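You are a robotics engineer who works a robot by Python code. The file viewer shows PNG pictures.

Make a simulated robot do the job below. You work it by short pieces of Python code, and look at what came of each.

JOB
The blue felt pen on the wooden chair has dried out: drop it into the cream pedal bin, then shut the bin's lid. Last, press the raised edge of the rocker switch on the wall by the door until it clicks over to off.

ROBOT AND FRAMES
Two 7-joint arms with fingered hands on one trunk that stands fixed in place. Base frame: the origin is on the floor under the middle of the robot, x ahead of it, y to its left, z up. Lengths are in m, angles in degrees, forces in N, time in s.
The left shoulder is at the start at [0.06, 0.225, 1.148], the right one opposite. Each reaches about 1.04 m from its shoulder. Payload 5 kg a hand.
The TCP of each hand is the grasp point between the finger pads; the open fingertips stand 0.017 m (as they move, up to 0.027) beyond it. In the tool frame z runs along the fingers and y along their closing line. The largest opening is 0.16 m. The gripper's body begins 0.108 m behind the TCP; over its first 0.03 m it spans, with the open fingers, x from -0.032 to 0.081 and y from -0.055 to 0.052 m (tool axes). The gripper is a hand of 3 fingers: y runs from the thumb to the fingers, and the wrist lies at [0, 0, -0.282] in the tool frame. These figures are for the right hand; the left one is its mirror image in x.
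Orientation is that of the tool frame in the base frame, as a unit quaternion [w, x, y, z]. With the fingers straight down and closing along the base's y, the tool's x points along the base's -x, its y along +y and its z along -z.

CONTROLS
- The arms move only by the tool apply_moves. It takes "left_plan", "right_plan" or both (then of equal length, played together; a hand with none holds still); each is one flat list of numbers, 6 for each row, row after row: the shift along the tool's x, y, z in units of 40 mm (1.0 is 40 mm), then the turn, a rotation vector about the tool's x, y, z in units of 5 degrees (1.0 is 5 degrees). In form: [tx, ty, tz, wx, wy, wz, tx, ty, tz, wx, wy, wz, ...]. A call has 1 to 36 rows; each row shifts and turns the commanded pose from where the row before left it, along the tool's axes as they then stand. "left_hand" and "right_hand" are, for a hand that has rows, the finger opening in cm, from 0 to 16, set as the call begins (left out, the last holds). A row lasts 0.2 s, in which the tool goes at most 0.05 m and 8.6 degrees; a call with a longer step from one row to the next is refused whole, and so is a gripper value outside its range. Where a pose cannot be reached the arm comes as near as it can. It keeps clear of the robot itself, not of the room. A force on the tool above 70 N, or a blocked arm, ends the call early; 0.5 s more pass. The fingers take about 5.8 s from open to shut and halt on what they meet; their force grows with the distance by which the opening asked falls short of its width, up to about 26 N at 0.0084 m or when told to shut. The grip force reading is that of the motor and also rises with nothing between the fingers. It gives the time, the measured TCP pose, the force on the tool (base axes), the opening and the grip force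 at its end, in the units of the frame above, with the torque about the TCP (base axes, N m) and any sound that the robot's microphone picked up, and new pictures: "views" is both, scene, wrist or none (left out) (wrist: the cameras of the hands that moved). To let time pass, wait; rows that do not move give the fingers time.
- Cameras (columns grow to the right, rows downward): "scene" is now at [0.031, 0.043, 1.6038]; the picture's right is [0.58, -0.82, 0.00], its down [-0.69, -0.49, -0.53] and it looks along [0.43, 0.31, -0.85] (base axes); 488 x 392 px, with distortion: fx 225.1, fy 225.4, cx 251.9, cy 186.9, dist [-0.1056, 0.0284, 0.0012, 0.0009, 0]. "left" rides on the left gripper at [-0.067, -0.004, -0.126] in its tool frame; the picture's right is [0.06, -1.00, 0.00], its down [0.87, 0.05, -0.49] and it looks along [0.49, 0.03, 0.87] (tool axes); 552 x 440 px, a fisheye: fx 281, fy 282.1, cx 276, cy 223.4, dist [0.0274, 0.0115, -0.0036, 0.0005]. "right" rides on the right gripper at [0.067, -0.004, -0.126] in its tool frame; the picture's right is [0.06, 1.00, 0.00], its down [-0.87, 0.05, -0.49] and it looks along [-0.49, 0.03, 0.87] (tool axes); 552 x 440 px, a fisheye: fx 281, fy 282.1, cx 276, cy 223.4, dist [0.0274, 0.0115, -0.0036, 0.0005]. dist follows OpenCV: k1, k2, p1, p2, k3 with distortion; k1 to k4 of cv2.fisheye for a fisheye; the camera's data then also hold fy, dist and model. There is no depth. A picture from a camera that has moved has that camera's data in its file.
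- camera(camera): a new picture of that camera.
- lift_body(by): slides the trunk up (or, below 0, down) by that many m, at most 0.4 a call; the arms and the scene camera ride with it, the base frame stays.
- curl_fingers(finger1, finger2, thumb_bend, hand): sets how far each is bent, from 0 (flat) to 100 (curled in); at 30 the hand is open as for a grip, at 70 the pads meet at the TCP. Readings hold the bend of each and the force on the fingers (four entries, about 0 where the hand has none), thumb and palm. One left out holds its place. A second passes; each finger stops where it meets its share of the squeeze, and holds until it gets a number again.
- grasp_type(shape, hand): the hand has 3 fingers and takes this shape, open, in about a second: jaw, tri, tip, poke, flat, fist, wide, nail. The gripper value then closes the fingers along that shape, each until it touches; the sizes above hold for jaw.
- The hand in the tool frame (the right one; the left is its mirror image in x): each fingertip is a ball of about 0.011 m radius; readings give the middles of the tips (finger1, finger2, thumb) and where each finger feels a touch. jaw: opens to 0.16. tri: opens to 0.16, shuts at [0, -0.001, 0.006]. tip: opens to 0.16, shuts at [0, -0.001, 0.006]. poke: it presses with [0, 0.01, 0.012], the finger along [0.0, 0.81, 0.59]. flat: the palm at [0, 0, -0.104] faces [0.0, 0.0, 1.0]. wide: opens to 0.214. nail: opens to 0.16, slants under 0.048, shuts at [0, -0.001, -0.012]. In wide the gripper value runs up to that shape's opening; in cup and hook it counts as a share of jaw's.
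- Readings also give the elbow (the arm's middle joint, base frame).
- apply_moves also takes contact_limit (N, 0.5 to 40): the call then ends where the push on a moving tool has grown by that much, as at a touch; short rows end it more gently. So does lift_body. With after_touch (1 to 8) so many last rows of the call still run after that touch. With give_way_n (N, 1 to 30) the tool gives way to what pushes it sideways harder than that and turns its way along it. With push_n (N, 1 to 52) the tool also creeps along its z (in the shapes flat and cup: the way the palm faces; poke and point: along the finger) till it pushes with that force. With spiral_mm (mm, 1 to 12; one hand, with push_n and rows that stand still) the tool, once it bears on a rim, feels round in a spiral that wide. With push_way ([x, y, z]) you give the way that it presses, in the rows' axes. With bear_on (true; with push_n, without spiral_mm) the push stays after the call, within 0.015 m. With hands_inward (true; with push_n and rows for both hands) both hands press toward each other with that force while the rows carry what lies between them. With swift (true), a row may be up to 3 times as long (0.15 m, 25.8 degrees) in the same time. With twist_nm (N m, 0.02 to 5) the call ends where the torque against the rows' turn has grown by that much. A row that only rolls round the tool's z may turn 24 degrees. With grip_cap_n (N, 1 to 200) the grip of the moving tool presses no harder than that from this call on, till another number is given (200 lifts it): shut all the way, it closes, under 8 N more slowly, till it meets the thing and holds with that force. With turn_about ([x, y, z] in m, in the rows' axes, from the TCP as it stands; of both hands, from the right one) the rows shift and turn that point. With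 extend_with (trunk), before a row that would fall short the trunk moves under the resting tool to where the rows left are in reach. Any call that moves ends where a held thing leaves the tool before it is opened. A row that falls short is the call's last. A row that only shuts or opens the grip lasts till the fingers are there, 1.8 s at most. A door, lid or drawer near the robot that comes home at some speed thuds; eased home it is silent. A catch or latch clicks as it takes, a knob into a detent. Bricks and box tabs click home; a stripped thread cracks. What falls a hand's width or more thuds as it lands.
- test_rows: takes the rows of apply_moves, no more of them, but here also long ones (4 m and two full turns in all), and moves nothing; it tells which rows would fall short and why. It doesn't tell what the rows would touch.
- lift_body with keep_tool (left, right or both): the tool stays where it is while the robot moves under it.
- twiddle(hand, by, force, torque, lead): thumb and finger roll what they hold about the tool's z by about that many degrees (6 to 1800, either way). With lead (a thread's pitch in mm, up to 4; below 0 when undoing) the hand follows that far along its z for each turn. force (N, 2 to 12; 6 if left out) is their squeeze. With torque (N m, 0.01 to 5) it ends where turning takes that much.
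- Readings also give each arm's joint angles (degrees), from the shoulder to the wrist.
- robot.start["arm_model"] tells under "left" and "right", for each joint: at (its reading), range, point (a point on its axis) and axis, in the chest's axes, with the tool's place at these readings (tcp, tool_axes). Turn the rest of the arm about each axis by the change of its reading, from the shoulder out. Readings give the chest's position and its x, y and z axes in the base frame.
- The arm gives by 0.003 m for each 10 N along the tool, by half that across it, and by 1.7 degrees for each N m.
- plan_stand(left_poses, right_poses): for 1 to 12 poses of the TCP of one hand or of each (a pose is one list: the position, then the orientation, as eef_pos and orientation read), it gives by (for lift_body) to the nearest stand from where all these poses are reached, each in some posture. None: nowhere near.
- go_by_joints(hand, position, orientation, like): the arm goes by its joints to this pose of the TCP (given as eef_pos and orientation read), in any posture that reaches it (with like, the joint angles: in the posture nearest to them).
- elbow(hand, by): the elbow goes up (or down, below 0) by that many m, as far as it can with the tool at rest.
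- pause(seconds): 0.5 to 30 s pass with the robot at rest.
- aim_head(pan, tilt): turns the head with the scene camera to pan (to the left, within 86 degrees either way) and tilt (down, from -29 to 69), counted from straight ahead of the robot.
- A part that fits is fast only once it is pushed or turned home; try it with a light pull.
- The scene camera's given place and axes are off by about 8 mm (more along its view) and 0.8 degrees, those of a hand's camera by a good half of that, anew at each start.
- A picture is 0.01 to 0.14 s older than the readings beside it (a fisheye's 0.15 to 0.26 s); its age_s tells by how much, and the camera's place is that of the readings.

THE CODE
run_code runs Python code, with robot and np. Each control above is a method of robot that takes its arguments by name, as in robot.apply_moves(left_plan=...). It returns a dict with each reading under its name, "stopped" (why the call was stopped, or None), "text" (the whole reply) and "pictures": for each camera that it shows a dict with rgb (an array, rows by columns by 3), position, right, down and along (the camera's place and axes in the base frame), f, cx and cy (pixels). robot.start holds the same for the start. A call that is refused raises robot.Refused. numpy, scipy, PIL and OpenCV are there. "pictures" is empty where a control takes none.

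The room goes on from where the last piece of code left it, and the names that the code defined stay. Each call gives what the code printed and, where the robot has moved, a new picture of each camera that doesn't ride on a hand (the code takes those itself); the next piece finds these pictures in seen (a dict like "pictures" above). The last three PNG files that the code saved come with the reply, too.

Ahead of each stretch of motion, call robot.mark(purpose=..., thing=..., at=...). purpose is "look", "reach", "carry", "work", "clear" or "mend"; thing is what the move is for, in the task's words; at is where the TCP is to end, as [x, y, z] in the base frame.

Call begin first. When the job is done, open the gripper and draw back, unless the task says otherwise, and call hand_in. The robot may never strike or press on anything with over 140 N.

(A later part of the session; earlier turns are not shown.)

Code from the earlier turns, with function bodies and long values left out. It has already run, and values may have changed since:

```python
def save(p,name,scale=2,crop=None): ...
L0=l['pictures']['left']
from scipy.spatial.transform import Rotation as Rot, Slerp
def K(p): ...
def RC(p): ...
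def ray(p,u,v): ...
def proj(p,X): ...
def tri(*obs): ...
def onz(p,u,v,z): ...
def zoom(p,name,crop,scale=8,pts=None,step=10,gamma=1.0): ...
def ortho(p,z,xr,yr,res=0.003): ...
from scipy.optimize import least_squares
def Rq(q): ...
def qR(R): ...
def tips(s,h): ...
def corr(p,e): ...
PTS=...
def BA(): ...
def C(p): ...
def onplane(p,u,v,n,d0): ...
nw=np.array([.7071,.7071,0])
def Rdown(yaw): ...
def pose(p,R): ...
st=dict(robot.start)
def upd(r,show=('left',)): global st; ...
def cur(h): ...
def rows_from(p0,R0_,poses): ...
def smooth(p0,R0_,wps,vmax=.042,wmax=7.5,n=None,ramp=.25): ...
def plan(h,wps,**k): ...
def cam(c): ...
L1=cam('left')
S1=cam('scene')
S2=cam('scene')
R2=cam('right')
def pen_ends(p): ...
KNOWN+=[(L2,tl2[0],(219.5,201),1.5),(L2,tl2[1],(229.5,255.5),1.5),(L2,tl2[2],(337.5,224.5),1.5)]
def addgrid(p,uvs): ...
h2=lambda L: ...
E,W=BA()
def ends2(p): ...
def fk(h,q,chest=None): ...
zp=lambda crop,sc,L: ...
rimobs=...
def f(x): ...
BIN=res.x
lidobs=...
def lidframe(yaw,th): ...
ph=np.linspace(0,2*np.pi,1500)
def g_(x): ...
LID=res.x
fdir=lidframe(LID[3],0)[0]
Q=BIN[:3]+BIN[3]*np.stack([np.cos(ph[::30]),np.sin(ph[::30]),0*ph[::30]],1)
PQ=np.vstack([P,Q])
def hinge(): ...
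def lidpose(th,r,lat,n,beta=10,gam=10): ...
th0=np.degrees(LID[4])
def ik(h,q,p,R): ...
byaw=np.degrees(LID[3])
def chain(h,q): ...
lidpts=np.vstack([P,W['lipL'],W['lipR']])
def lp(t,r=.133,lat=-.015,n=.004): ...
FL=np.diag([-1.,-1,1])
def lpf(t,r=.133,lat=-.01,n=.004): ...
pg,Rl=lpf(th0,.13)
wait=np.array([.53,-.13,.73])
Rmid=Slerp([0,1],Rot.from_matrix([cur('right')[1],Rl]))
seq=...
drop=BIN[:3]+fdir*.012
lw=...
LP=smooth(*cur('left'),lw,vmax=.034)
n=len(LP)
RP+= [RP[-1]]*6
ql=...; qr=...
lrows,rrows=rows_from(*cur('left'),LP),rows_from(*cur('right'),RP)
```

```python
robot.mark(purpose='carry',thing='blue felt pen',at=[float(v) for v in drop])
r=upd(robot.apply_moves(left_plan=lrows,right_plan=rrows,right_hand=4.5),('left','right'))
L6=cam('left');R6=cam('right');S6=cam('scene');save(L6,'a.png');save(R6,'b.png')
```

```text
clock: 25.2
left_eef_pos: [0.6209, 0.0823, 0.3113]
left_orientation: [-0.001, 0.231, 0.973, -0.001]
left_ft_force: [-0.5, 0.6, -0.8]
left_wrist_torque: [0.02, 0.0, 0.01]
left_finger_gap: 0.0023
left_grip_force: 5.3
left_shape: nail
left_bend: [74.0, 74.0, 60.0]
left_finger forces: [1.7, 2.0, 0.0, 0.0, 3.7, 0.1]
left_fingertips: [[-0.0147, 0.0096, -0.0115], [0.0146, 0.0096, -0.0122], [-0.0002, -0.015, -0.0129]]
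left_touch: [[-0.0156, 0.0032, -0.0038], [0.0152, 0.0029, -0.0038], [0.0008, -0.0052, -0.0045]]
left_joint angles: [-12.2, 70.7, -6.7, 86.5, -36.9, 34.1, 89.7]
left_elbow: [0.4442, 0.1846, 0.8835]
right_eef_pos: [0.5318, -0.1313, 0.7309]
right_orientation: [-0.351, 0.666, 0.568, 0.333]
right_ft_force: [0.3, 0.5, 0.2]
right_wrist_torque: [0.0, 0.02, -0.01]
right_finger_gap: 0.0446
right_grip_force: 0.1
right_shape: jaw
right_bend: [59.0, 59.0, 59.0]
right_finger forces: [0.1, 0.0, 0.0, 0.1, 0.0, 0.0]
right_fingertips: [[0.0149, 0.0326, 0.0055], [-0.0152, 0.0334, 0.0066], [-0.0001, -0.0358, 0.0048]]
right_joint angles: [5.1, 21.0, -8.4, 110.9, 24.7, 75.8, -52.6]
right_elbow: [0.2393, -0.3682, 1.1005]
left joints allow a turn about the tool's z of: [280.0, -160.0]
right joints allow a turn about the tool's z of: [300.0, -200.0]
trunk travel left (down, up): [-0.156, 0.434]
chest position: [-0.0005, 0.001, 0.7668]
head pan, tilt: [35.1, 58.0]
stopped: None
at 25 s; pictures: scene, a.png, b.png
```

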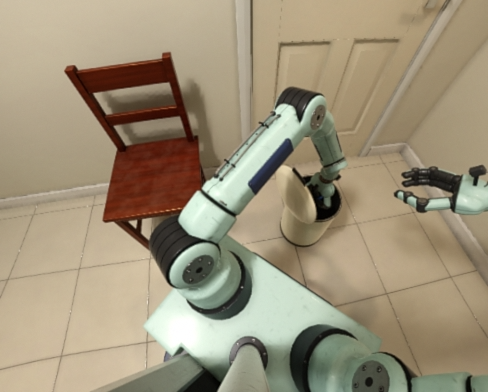

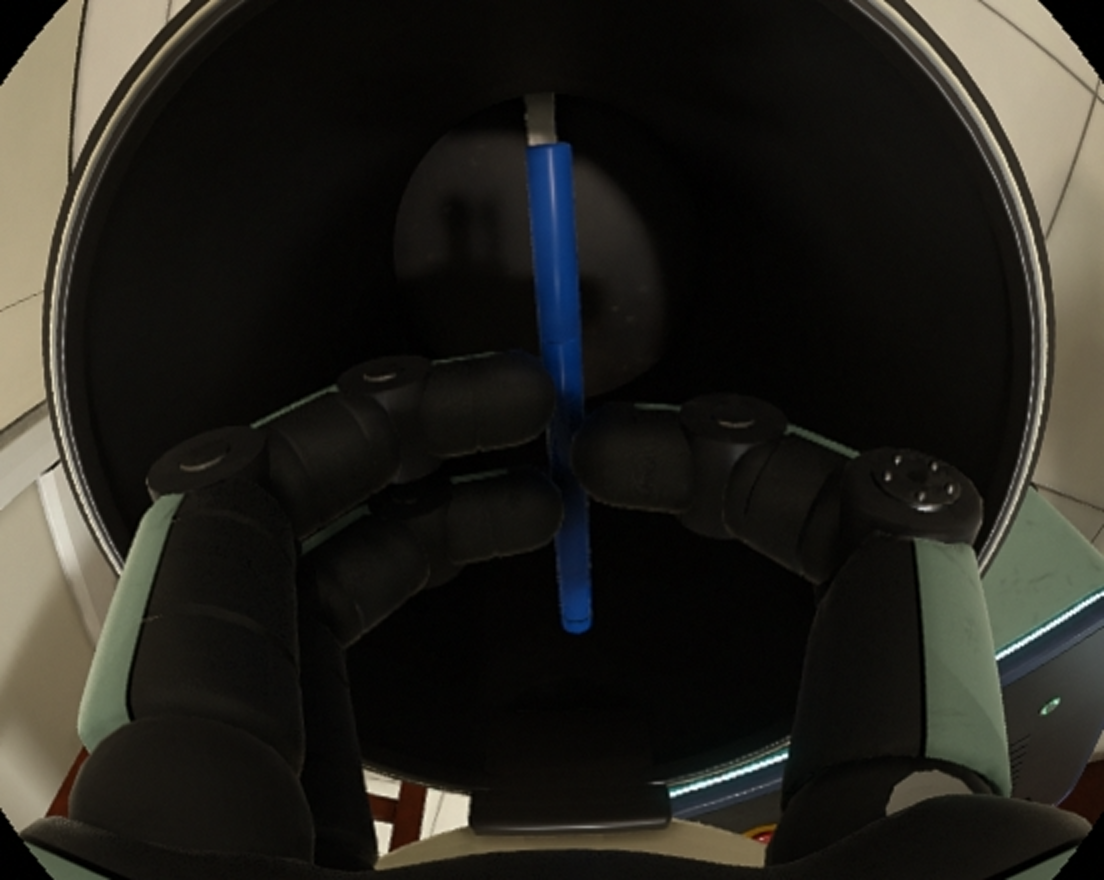

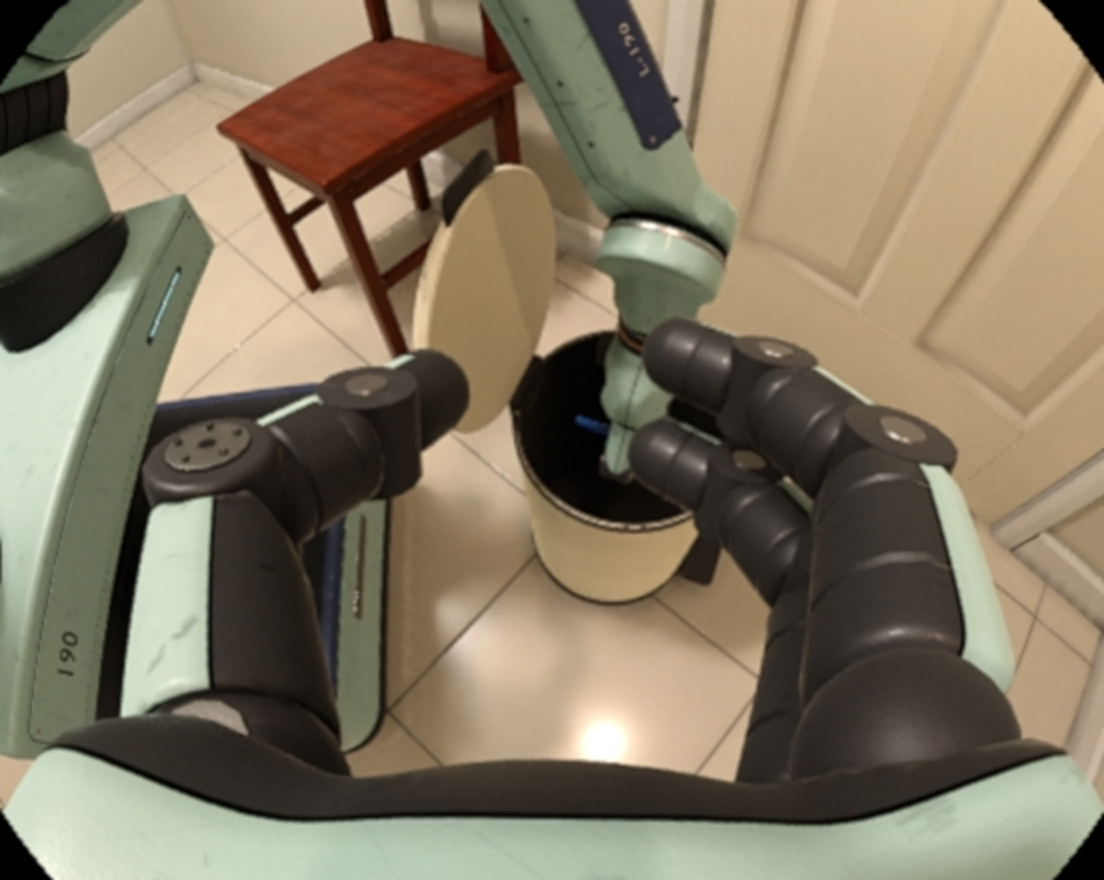

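```python
robot.mark(purpose='clear',thing='blue felt pen',at=[float(v) for v in drop])
r=upd(robot.apply_moves(left_plan=[0]*6,left_hand=3.0))
L7=cam('left');zoom(L7,'a.png',(0,0,552,440),2,gamma=.6,step=50)
zoom(R6,'b.png',(190,60,380,290),5,gamma=.7,pts=proj(C(R6),np.vstack([PQ,W['lipL'],W['lipR'],tips(st,'right')])))
```

```text
clock: 26.7
left_eef_pos: [0.6209, 0.0826, 0.3116]
left_orientation: [-0.001, 0.23, 0.973, -0.001]
left_ft_force: [0.0, -0.1, 0.1]
left_mean force: [0.06, 0.01, 0.05]
left_wrist_torque: [0.01, -0.02, 0.0]
left_finger_gap: 0.0294
left_grip_force: 0.0
left_shape: nail
left_bend: [68.0, 68.0, 52.0]
left_finger forces: [0.0, 0.1, 0.1, 0.1, 0.0, 0.0]
left_fingertips: [[-0.015, 0.0249, -0.0123], [0.0145, 0.0242, -0.0119], [-0.0001, -0.0274, -0.0123]]
left_joint angles: [-12.2, 70.6, -6.7, 86.6, -36.8, 34.1, 89.8]
left_elbow: [0.4466, 0.184, 0.8837]
left joints allow a turn about the tool's z of: [280.0, -160.0]
trunk travel left (down, up): [-0.156, 0.434]
chest position: [-0.0005, 0.0011, 0.7668]
head pan, tilt: [35.1, 58.0]
heard: thud
stopped: None
at 27 s; pictures: scene, a.png, b.png
```

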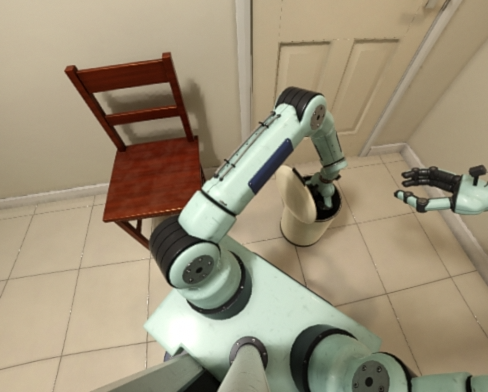

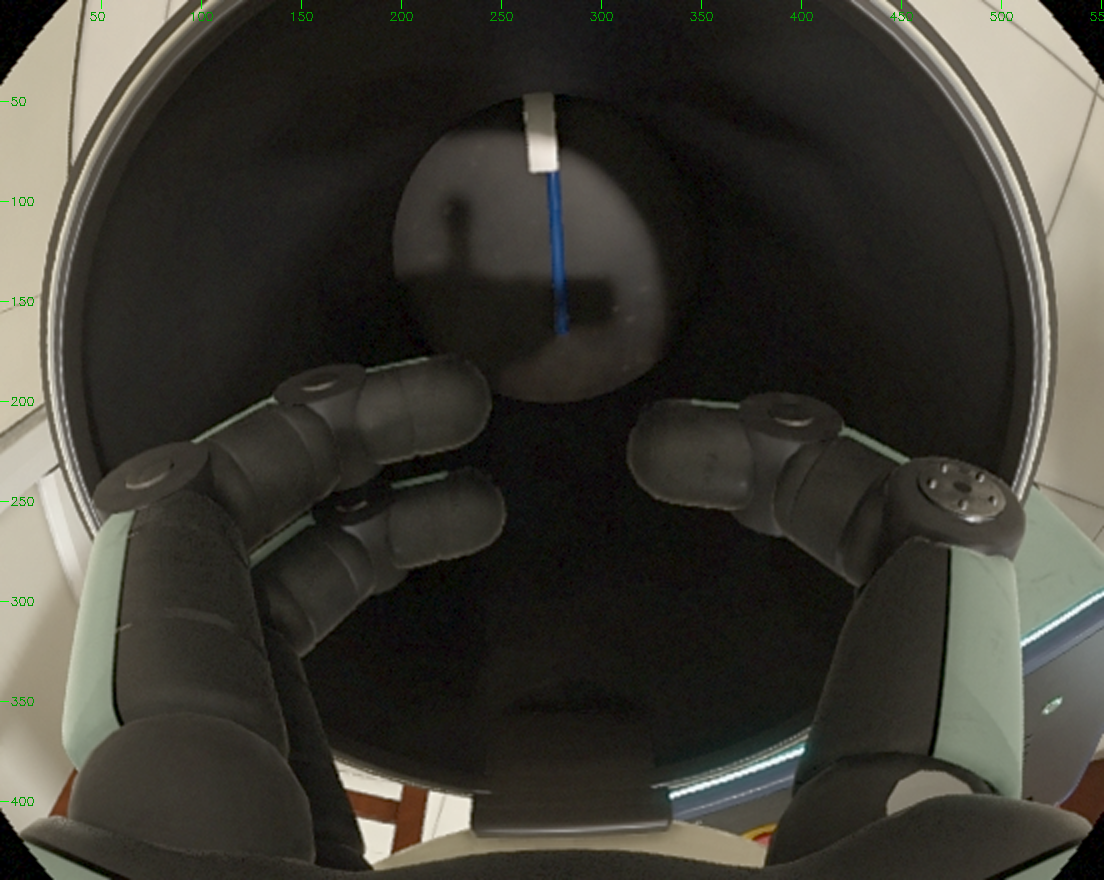

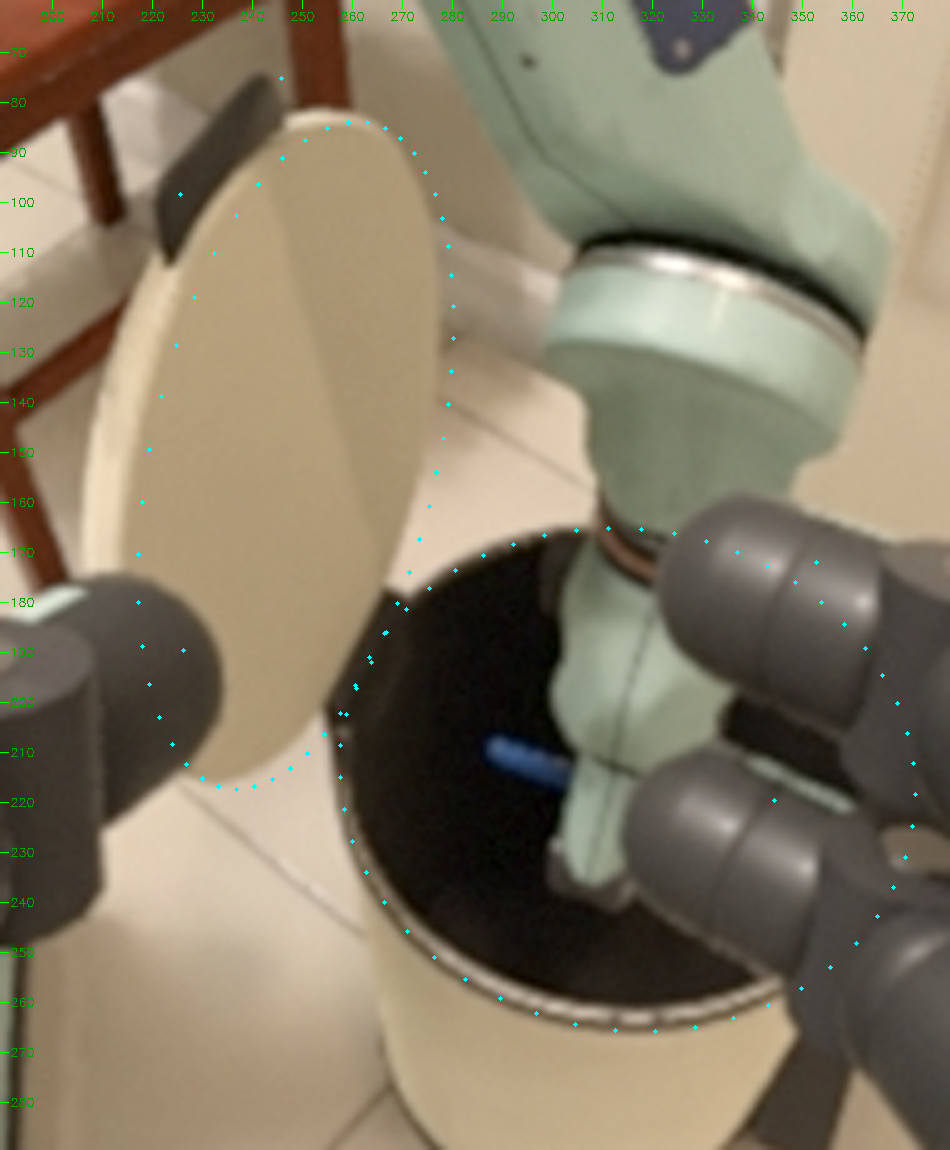

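```python
tr6=tips(st,'right')
KNOWN+=[(R6,tr6[0],(342,179.5),1.0),(R6,tr6[1],(333,229.5),1.0),(R6,tr6[2],(211.5,197),1.0)]
PTS['lipL'].append((R6,242.5,74.5));PTS['lipR'].append((R6,222,97))
addgrid(R6,h2([(391,713),(297,300)]))
PTS['seatFR'].append((R6,163,96.5));PTS['seatFL']=[(R6,109,64),(L0,193.5,180.5),(S6,103.5,221)]
E,W=BA()
cr2,cl1,cs2,cr6,cl7=C(R2),C(L1),C(S2),C(R6),C(L7)
rimobs=[(c_,o[1]) for c_,o in zip((cr2,cl1,cs2),rimobs)]+[(cr6,zp((190,60),5,[(330,750),(365,880),(470,980),(640,1033),(750,1015),(560,528),(450,570)])),(cl7,h2([(42,340),(1056,335),(72,180),(160,10),(915,8),(1020,160),(1030,490),(75,500)]))]
res=least_squares(f,BIN);print(res.x,res.fun.round(4));BIN=res.x
lidobs=[(c_,o[1]) for c_,o in zip((cr2,cs2,cl1),lidobs)]+[(cr6,zp((190,60),5,[(345,118),(410,170),(441,300),(425,460),(290,745),(225,779),(123,520),(150,350),(210,215),(270,148)]))]
res=least_squares(g_,LID,diff_step=1e-3,loss='soft_l1');LID=res.x
print(LID[:3],np.degrees(LID[3:5]),LID[5],res.fun.round(1))
r_,a_,n_=lidframe(*LID[3:5]);fdir=lidframe(LID[3],0)[0]
for k in ('lipL','lipR'): print(k,np.array([(W[k]-LID[:3])@v for v in (r_,a_,n_)]))
H,off=hinge();th0=np.degrees(LID[4]);print(H,off)
P=LID[:3]+LID[5]*(np.outer(np.cos(ph[::30]),r_)+np.outer(np.sin(ph[::30]),a_))
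Q=BIN[:3]+BIN[3]*np.stack([np.cos(ph[::30]),np.sin(ph[::30]),0*ph[::30]],1);PQ=np.vstack([P,Q]);lidpts=np.vstack([P,W['lipL'],W['lipR']])
hp=np.array([H+t*a_ for t in (-.033,0,.033)])
zoom(L7,'a.png',(0,0,552,440),2,gamma=.6,step=50,pts=proj(cl7,np.vstack([PQ,hp])))
zoom(R6,'b.png',(190,60,380,290),5,gamma=.7,pts=proj(cr6,np.vstack([PQ,W['lipL'],W['lipR'],tr6,hp])))
```

```text
rms 1.1318402732002777 grid [ 0.8215 -0.1815] 44.81526254594401 0.40263578433449987
scene [0.664  0.3534 0.1825] [ 0.0051  0.007  -0.0076]
left [-0.3896 -0.2859  0.0977] [-0.0006  0.0008  0.0013]
right [-0.4554 -0.2473 -0.325 ] [-0.0009  0.0038 -0.007 ]
penfar [0.3328 0.7022 0.4583] [0.0008 0.0006 0.0029]
pennear [0.2384 0.6086 0.4575] [0.0009 0.0009 0.0016]
seatFR [0.2523 0.43   0.4334] [0.0019 0.0025 0.0036]
seatBR [0.5309 0.7067 0.4431] [0.0027 0.0052 0.01  ]
postR [0.4903 0.6924 0.8569] [0.0019 0.0037 0.0048]
lipL [0.4943 0.1821 0.6171] [0.0012 0.0012 0.0015]
lipR [0.4655 0.125  0.6184] [0.0012 0.0012 0.0016]
seatFL [-0.0244  0.708   0.4417] [0.0024 0.0036 0.0041]
[0.6117 0.0886 0.3444 0.1241] [ 0.0003 -0.0007 -0.0016  0.002  -0.002   0.0018  0.002   0.0004 -0.0012
 -0.0005  0.0023 -0.0004 -0.0005 -0.0009  0.0027 -0.0012  0.0002 -0.0003
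 -0.0041 -0.0011  0.0002 -0.0019 -0.0033  0.0005  0.0021  0.0011 -0.0011
  0.0013 -0.0011  0.0006  0.0043 -0.0001 -0.0004 -0.0007  0.0013]
[0.4939 0.1467 0.477 ] [-26.3251  94.5983] 0.12334097819972054 [ 0.   0.5 -0.4 -0.1 -0.8 -0.   1.1 -0.   0.1  0.2 -0.5 -2.  -0.8 -0.5
 -1.2 -1.  -0.7 -0.6 -1.3 -0.   0.3  0.1  1.6 -0.3  0.1  0.1 -0.4  0.1
  0.6  0.4  1.   0.  -0.2  0.3]
lipL [0.1409 0.0319 0.004 ]
lipR [ 0.1422 -0.0321  0.0045]
[0.4984 0.1446 0.3506] [ 0.1264 -0.0052]
at 27 s; pictures: a.png, b.png
```

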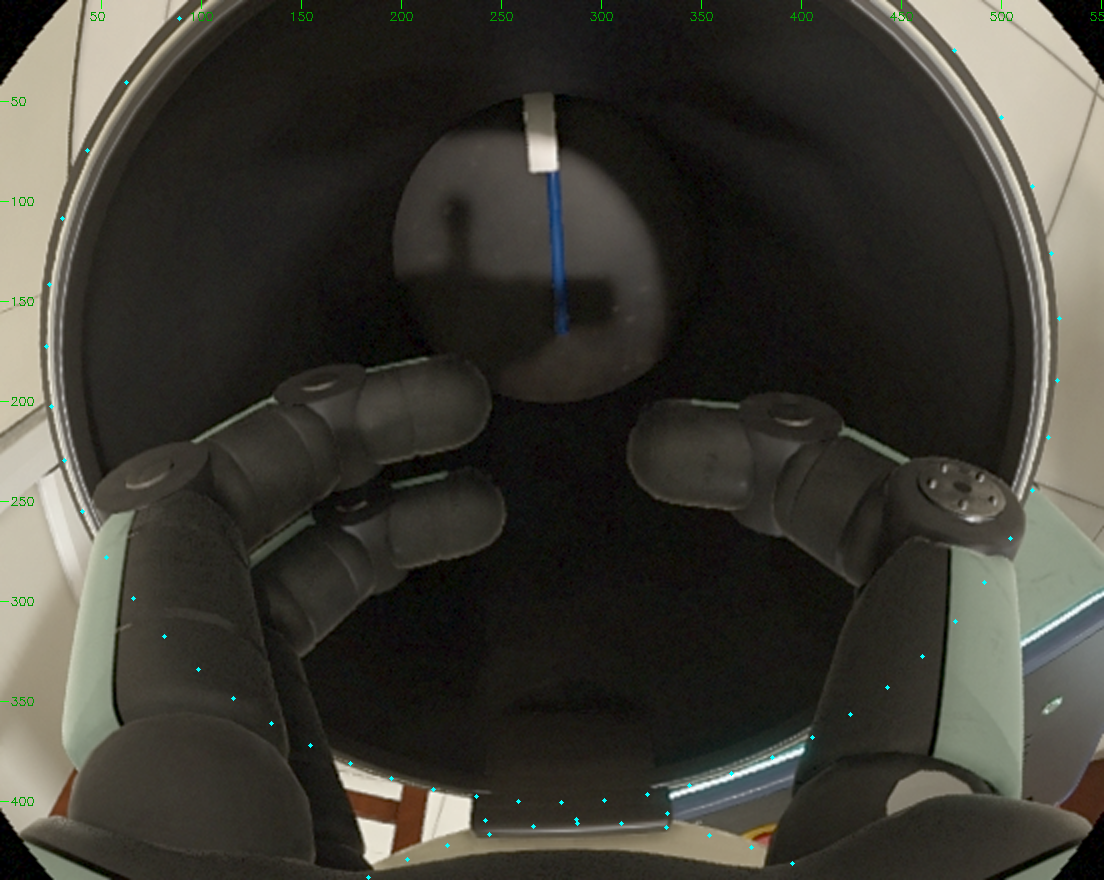

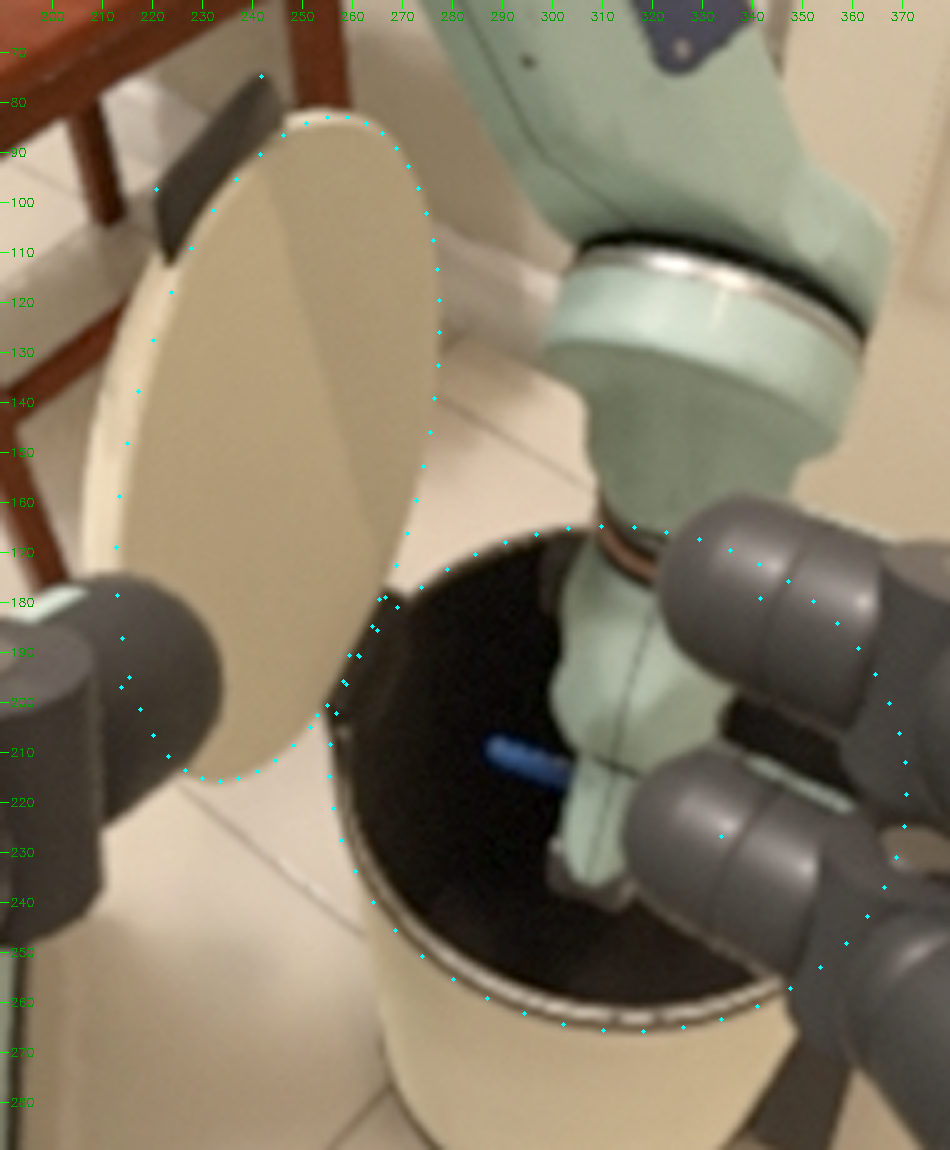

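```python
sw=onplane(C(S1),159,57,nw,.945);print('switch',sw,[onplane(C(S1),*uv,nw,.945) for uv in [(150.5,51.5),(162.5,50),(167,63.5),(155.7,65)]])
def Rfwd(yaw,pitch):  # z toward yaw, pitched up by pitch; y to the left
    ya,pi_=np.radians([yaw,pitch]);z=np.array([np.cos(ya)*np.cos(pi_),np.sin(ya)*np.cos(pi_),np.sin(pi_)]);y=np.array([-np.sin(ya),np.cos(ya),0]);return np.stack([np.cross(y,z),y,z],1)
Rs=Rfwd(20,-5)
presw=sw-.11*nw+[0,0,.015]+.02*np.array([-.7071,.7071,0])
lw=[([.645,.095,.43],Rfwd(-25,-88)),([.66,.24,.62],Rfwd(-12,-72)),([.56,.52,.95],Rfwd(8,-35)),(presw,Rs)]
LP=smooth(*cur('left'),lw,vmax=.046);n=len(LP)
pg,Rl=lpf(th0,.133)
k=13
RP=[cur('right')]*(n-k)+smooth(*cur('right'),[(pg-.10*(a_*.85-r_*.5),Rl),(pg-.04*(a_*.85-r_*.5),Rl),(pg,Rl)],n=k)
ql,qr=st['left_joint angles'],st['right_joint angles']
tipsR=lambda g:np.array([[.015,g/2+.011,.006],[-.015,g/2+.011,.006],[0,-g/2-.012,.005]])
def inlid(X,th):
    F=np.stack(lidframe(LID[3],np.radians(th)),1);return (X-H)@F-[off[0],0,off[1]]
for i in range(n):
    ql,el=ik('left',ql,*LP[i]);qr,er=ik('right',qr,*RP[i]);a,ela=chain('left',ql);b,elb=chain('right',qr)
    print(i,LP[i][0].round(3),'arms %.2f lid %.2f'%tuple(np.linalg.norm(u[:,None]-v,axis=2).min() for u,v in((a,b),(a,lidpts))),'wall %.2f'%(.95-(a@nw).max()),ql.round(0))
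for p_,R_ in RP[-6:]: print(inlid(p_+tipsR(.032)@R_.T,th0).round(3).tolist())
lrows,rrows=rows_from(*cur('left'),LP),rows_from(*cur('right'),RP)
print(robot.test_rows(left_plan=lrows,right_plan=rrows)['text'])
```

```text
switch [0.5264 0.81   1.1895] [array([0.5092, 0.8272, 1.2137]), array([0.5409, 0.7956, 1.2137]), array([0.5422, 0.7942, 1.1606]), array([0.5109, 0.8255, 1.1604])]
0 [0.623 0.083 0.323] arms 0.25 lid 0.12 wall 0.45 [-12.  70.  -6.  87. -37.  35.  89.]
1 [0.628 0.083 0.345] arms 0.25 lid 0.14 wall 0.45 [-13.  67.  -6.  87. -37.  37.  88.]
2 [0.635 0.085 0.378] arms 0.25 lid 0.15 wall 0.44 [-13.  64.  -5.  88. -37.  40.  87.]
3 [0.643 0.093 0.421] arms 0.25 lid 0.16 wall 0.43 [-13.  59.  -5.  89. -37.  43.  85.]
4 [0.651 0.108 0.463] arms 0.27 lid 0.16 wall 0.41 [-13.  54.  -5.  91. -37.  44.  84.]
5 [0.656 0.132 0.501] arms 0.29 lid 0.15 wall 0.39 [-12.  48.  -5.  93. -36.  44.  84.]
6 [0.66  0.16  0.536] arms 0.32 lid 0.14 wall 0.37 [-10.  43.  -5.  96. -36.  43.  84.]
7 [0.661 0.19  0.57 ] arms 0.34 lid 0.14 wall 0.35 [ -9.  37.  -6.  99. -35.  41.  85.]
8 [0.661 0.222 0.602] arms 0.37 lid 0.14 wall 0.33 [ -7.  32.  -6. 102. -34.  39.  85.]
9 [0.659 0.253 0.634] arms 0.40 lid 0.15 wall 0.30 [ -5.  27.  -6. 104. -33.  37.  85.]
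10 [0.655 0.284 0.667] arms 0.43 lid 0.17 wall 0.29 [ -3.  21.  -7. 106. -33.  35.  85.]
11 [0.648 0.314 0.7  ] arms 0.45 lid 0.20 wall 0.27 [ -2.  16.  -7. 108. -31.  34.  84.]
12 [0.641 0.343 0.734] arms 0.45 lid 0.23 wall 0.25 [  0.  11.  -7. 109. -30.  32.  82.]
13 [0.631 0.371 0.767] arms 0.45 lid 0.27 wall 0.24 [  2.   7.  -7. 110. -28.  32.  80.]
14 [0.62  0.399 0.801] arms 0.45 lid 0.31 wall 0.23 [  4.   2.  -8. 111. -26.  31.  78.]
15 [0.608 0.427 0.835] arms 0.45 lid 0.35 wall 0.22 [  5.  -2.  -8. 111. -23.  30.  74.]
16 [0.595 0.454 0.869] arms 0.45 lid 0.38 wall 0.21 [  6.  -6. -10. 110. -20.  30.  70.]
17 [0.581 0.481 0.902] arms 0.45 lid 0.42 wall 0.20 [  6. -10. -12. 109. -17.  30.  67.]
18 [0.567 0.508 0.935] arms 0.45 lid 0.44 wall 0.19 [  5. -13. -15. 108. -14.  30.  63.]
19 [0.552 0.535 0.968] arms 0.45 lid 0.44 wall 0.18 [  4. -15. -18. 106. -12.  30.  59.]
20 [0.537 0.563 1.   ] arms 0.45 lid 0.44 wall 0.17 [  2. -18. -21. 104. -10.  31.  56.]
21 [0.521 0.59  1.032] arms 0.45 lid 0.44 wall 0.16 [  0. -20. -24. 101.  -8.  31.  53.]
22 [0.506 0.618 1.064] arms 0.43 lid 0.44 wall 0.15 [ -2. -21. -27.  98.  -7.  31.  50.]
23 [0.49  0.647 1.095] arms 0.42 lid 0.44 wall 0.15 [ -5. -22. -31.  94.  -5.  32.  47.]
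24 [0.474 0.675 1.127] arms 0.42 lid 0.44 wall 0.14 [ -8. -23. -34.  90.  -4.  32.  44.]
25 [0.458 0.704 1.158] arms 0.43 lid 0.44 wall 0.13 [-11. -24. -38.  86.  -2.  33.  42.]
26 [0.446 0.725 1.181] arms 0.44 lid 0.44 wall 0.12 [-14. -24. -41.  82.  -1.  34.  40.]
27 [0.438 0.739 1.197] arms 0.45 lid 0.44 wall 0.12 [-16. -24. -43.  79.  -1.  34.  39.]
28 [0.434 0.746 1.205] arms 0.45 lid 0.44 wall 0.11 [-17. -24. -44.  78.  -0.  34.  38.]
[[0.196, -0.096, -0.027], [0.17, -0.111, -0.023], [0.198, -0.114, 0.027]]
[[0.179, -0.067, -0.021], [0.154, -0.081, -0.016], [0.182, -0.085, 0.033]]
[[0.162, -0.037, -0.022], [0.136, -0.052, -0.017], [0.165, -0.055, 0.032]]
[[0.149, -0.015, -0.022], [0.123, -0.03, -0.018], [0.151, -0.033, 0.032]]
[[0.14, 0.0, -0.022], [0.115, -0.015, -0.018], [0.143, -0.018, 0.032]]
[[0.136, 0.007, -0.022], [0.11, -0.008, -0.018], [0.138, -0.011, 0.032]]
every row is in reach
left fingertips at the last pose, as now bent (base frame): [[0.416, 0.762, 1.224], [0.414, 0.761, 1.194], [0.432, 0.711, 1.209]]
right fingertips at the last pose, as now bent (base frame): [[0.512, 0.149, 0.613], [0.503, 0.136, 0.587], [0.443, 0.16, 0.614]]
at 27 s; pictures: scene
```

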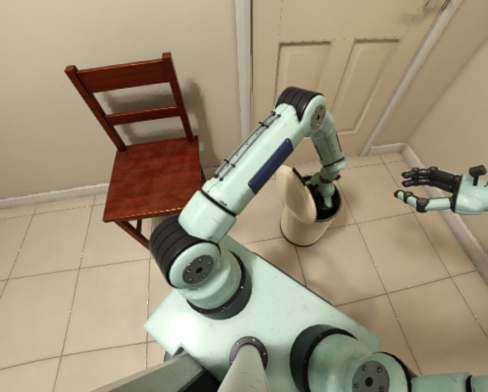

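```python
pg,Rl=lpf(th0,.128)
RP=[cur('right')]*(n-k)+smooth(*cur('right'),[(pg-.10*(a_*.85-r_*.5),Rl),(pg-.04*(a_*.85-r_*.5),Rl),(pg,Rl)],n=k)
rrows=rows_from(*cur('right'),RP)
robot.mark(purpose='reach',thing="bin's lid",at=[float(v) for v in pg])
r=upd(robot.apply_moves(left_plan=lrows,right_plan=rrows,right_hand=3.2),('left','right'))
print(pg,inlid(tips(st,'right'),th0))
L8=cam('left');R8=cam('right');S8=cam('scene');save(L8,'a.png')
zoom(R8,'b.png',(0,0,552,440),2,gamma=.8,step=50,pts=proj(C(R8),np.vstack([PQ,W['lipL'],W['lipR'],tips(st,'right')])))
```

```text
clock: 33.0
left_eef_pos: [0.4347, 0.7433, 1.2086]
left_orientation: [0.663, -0.125, 0.729, 0.117]
left_ft_force: [0.7, -0.3, -0.3]
left_wrist_torque: [0.01, 0.06, 0.0]
left_finger_gap: 0.0297
left_grip_force: 0.0
left_shape: nail
left_bend: [68.0, 68.0, 52.0]
left_finger forces: [0.0, 0.0, 0.0, 0.0, 0.0, 0.0]
left_fingertips: [[-0.015, 0.0249, -0.0123], [0.0145, 0.0242, -0.0119], [-0.0006, -0.0274, -0.0133]]
left_joint angles: [-19.1, -24.6, -44.3, 76.9, -4.2, 35.3, 40.8]
left_elbow: [-0.0662, 0.4189, 1.0978]
right_eef_pos: [0.4751, 0.1466, 0.6025]
right_orientation: [-0.376, 0.713, 0.473, 0.355]
right_ft_force: [0.0, 0.3, 0.1]
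right_wrist_torque: [0.01, -0.02, 0.0]
right_finger_gap: 0.0324
right_grip_force: 0.0
right_shape: jaw
right_bend: [62.0, 62.0, 62.0]
right_finger forces: [0.0, 0.0, 0.0, 0.0, 0.0, 0.0]
right_fingertips: [[0.0145, 0.0261, 0.0059], [-0.0147, 0.026, 0.0057], [-0.0003, -0.0281, 0.0036]]
right_joint angles: [-14.1, 42.4, 2.2, 129.7, 99.2, 43.9, -83.0]
right_elbow: [0.3477, -0.246, 1.047]
left joints allow a turn about the tool's z of: [250.0, -170.0]
right joints allow a turn about the tool's z of: [310.0, -90.0]
trunk travel left (down, up): [-0.156, 0.434]
chest position: [-0.0003, 0.0002, 0.7679]
head pan, tilt: [35.1, 58.0]
stopped: None
[0.4767 0.1442 0.6043] [[ 0.1289  0.0083 -0.0186]
 [ 0.1042 -0.0065 -0.0139]
 [ 0.1324 -0.0106  0.0343]]
at 33 s; pictures: scene, a.png, b.png
```

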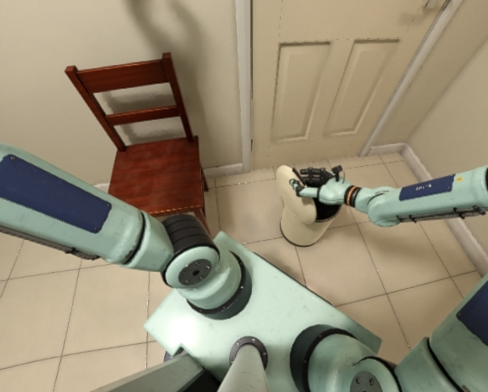

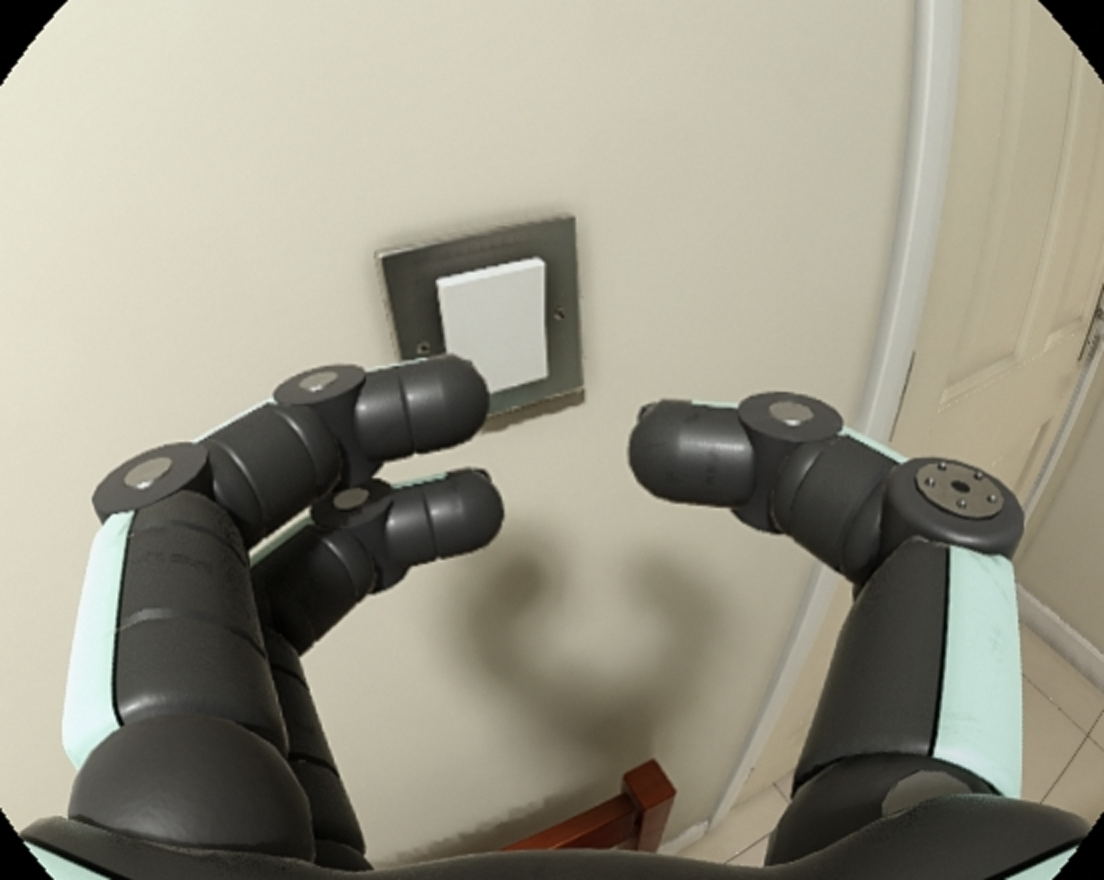

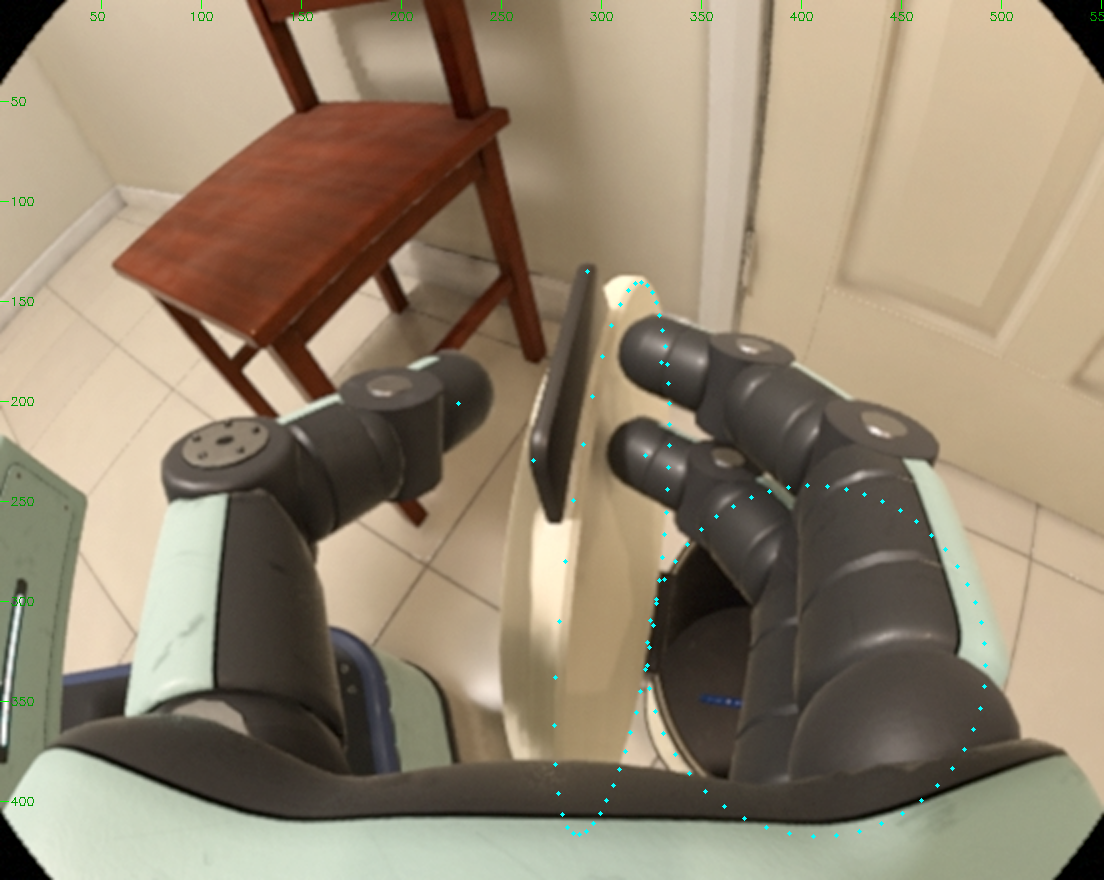

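```python
robot.mark(purpose='work',thing="bin's lid",at=[float(v) for v in lpf(0,.153)[0]])
seq=[lpf(t,.129,n=.002) for t in np.linspace(th0,76,14)[1:]]
r=upd(robot.apply_moves(right_plan=rows_from(*cur('right'),seq),right_hand=2.2,contact_limit=6),('right',))
print(inlid(tips(st,'right'),76))
def lidmodel(th):
    F=np.stack(lidframe(LID[3],np.radians(th)),1)
    loc=np.vstack([np.stack([LID[5]*np.cos(ph[::30]),LID[5]*np.sin(ph[::30]),0*ph[::30]],1),[[.1415,.032,.004],[.1415,-.032,.004]]])
    return H+(loc+[off[0],0,off[1]])@F.T
R9=cam('right');S9=cam('scene')
zoom(R9,'b.png',(0,0,552,440),2,gamma=.8,step=50,pts=proj(C(R9),np.vstack([Q,lidmodel(76)])))
zoom(S9,'c.png',(260,145,370,255),8,gamma=.8,pts=proj(C(S9),Q))
```

```text
clock: 36.9
right_eef_pos: [0.5524, 0.1082, 0.5996]
right_orientation: [-0.457, 0.735, 0.378, 0.329]
right_ft_force: [-0.6, 0.1, 0.2]
right_wrist_torque: [0.0, 0.02, -0.01]
right_finger_gap: 0.0229
right_grip_force: 0.1
right_shape: jaw
right_bend: [65.0, 65.0, 64.0]
right_finger forces: [0.1, 0.1, 0.0, 0.1, 0.0, 0.0]
right_fingertips: [[0.015, 0.021, 0.0061], [-0.0149, 0.021, 0.0067], [0.0001, -0.0232, 0.0055]]
right_joint angles: [-4.3, 47.3, 1.8, 117.0, 77.7, 52.4, -59.6]
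right_elbow: [0.3815, -0.2832, 1.0052]
right joints allow a turn about the tool's z of: [230.0, -250.0]
trunk travel left (down, up): [-0.156, 0.434]
chest position: [-0.0003, 0.0003, 0.7679]
head pan, tilt: [35.1, 58.0]
stopped: None
[[ 0.1375  0.0058 -0.0184]
 [ 0.1107 -0.0071 -0.0146]
 [ 0.1331 -0.0064  0.0264]]
at 37 s; pictures: scene, b.png, c.png
```

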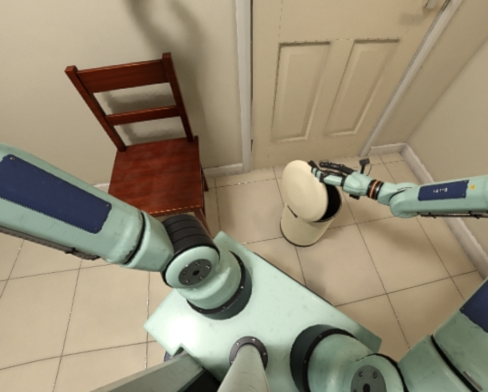

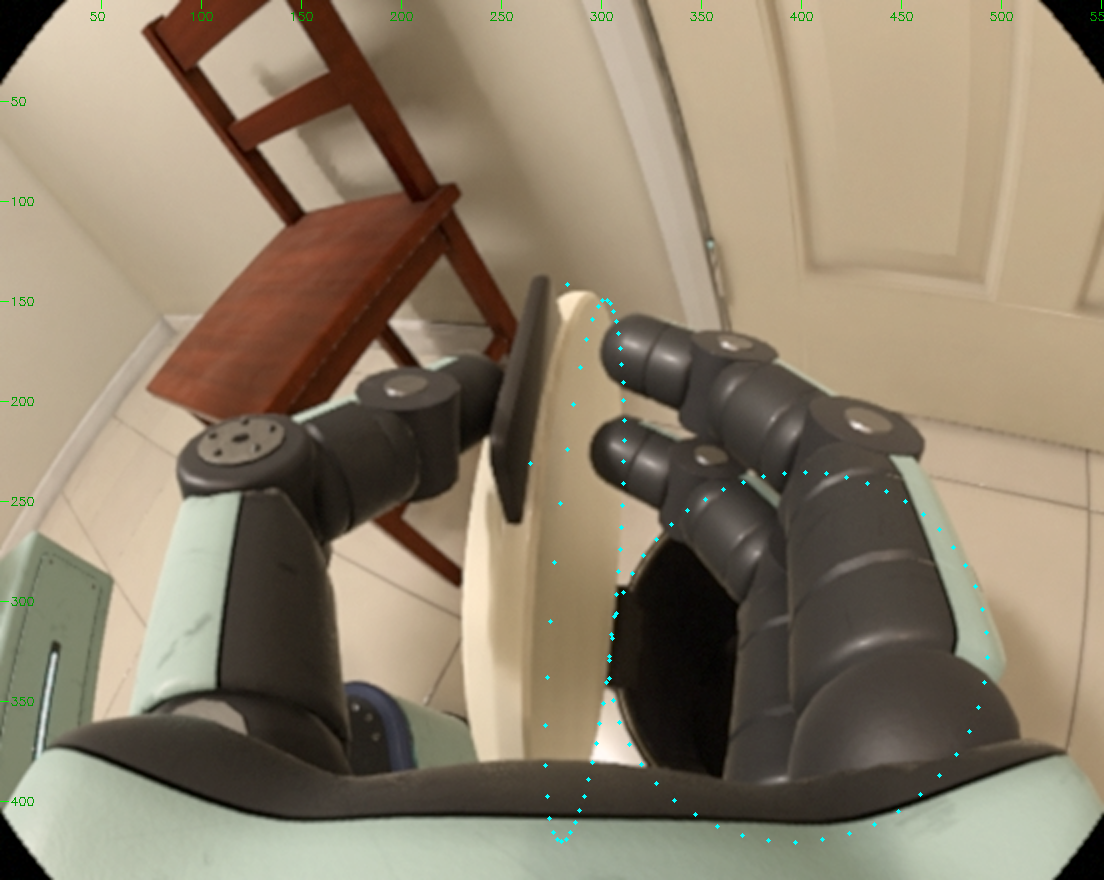

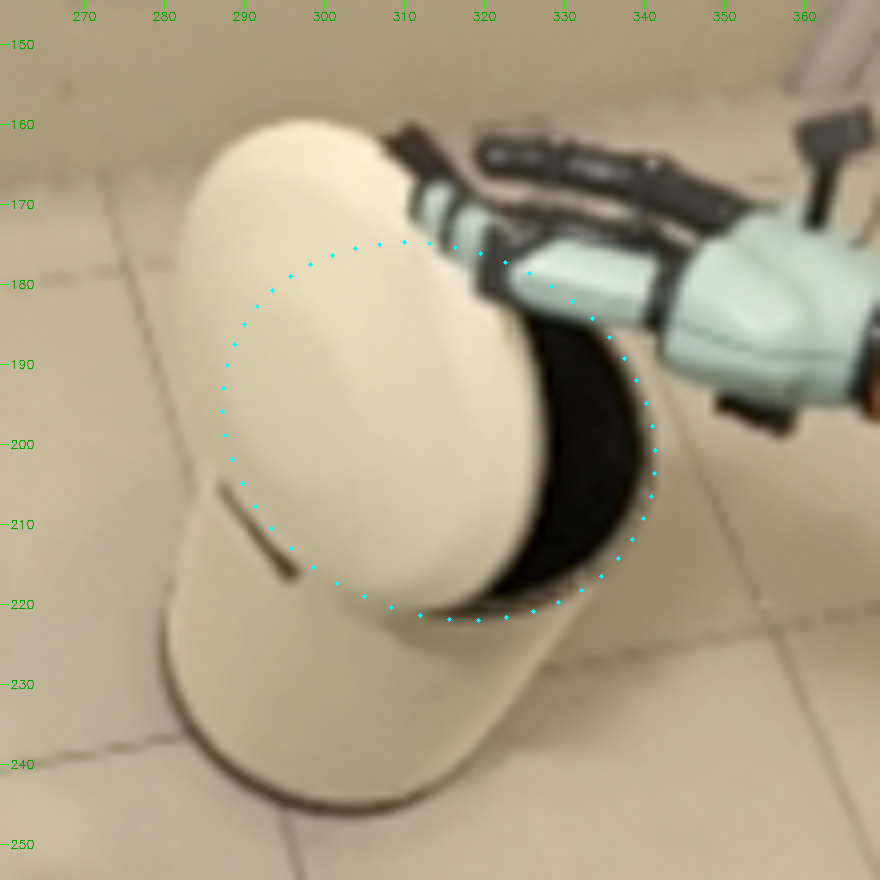

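```python
ths=76-np.cumsum([2,4,6,6,6,6,6,6,5,3,1.5])
seq=[lpf(t,.131,n=.002) for t in ths]
r=upd(robot.apply_moves(right_plan=rows_from(*cur('right'),seq)),('right',))
print(ths[-1],inlid(tips(st,'right'),ths[-1]))
R10=cam('right');S10=cam('scene')
zoom(R10,'b.png',(0,0,552,440),2,gamma=.8,step=50,pts=proj(C(R10),np.vstack([Q,lidmodel(ths[-1])])))
zoom(S10,'c.png',(260,145,400,265),7,gamma=.8,pts=proj(C(S10),Q))
```

```text
clock: 39.6
right_eef_pos: [0.7049, 0.0291, 0.4513]
right_orientation: [-0.605, 0.772, 0.058, 0.187]
right_ft_force: [-0.5, 0.2, -1.6]
right_wrist_torque: [-0.03, -0.04, -0.01]
right_finger_gap: 0.0234
right_grip_force: 0.1
right_shape: jaw
right_bend: [65.0, 64.0, 64.0]
right_finger forces: [0.0, 1.2, 0.0, 0.0, 0.0, 0.0]
right_fingertips: [[0.015, 0.021, 0.0061], [-0.0155, 0.0231, 0.0061], [0.0001, -0.0232, 0.0055]]
right_touch: [-, [-0.0159, 0.013, 0.0055], -]
right_joint angles: [7.4, 76.1, -4.2, 77.3, 61.4, 74.8, -17.0]
right_elbow: [0.4571, -0.2944, 0.8024]
right joints allow a turn about the tool's z of: [200.0, -230.0]
trunk travel left (down, up): [-0.156, 0.434]
chest position: [-0.0002, 0.0003, 0.7679]
head pan, tilt: [35.1, 58.0]
stopped: None
24.5 [[ 0.1427 -0.0038 -0.0232]
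 [ 0.1134 -0.0128 -0.024 ]
 [ 0.1292 -0.0045  0.0215]]
at 40 s; pictures: scene, b.png, c.png
```

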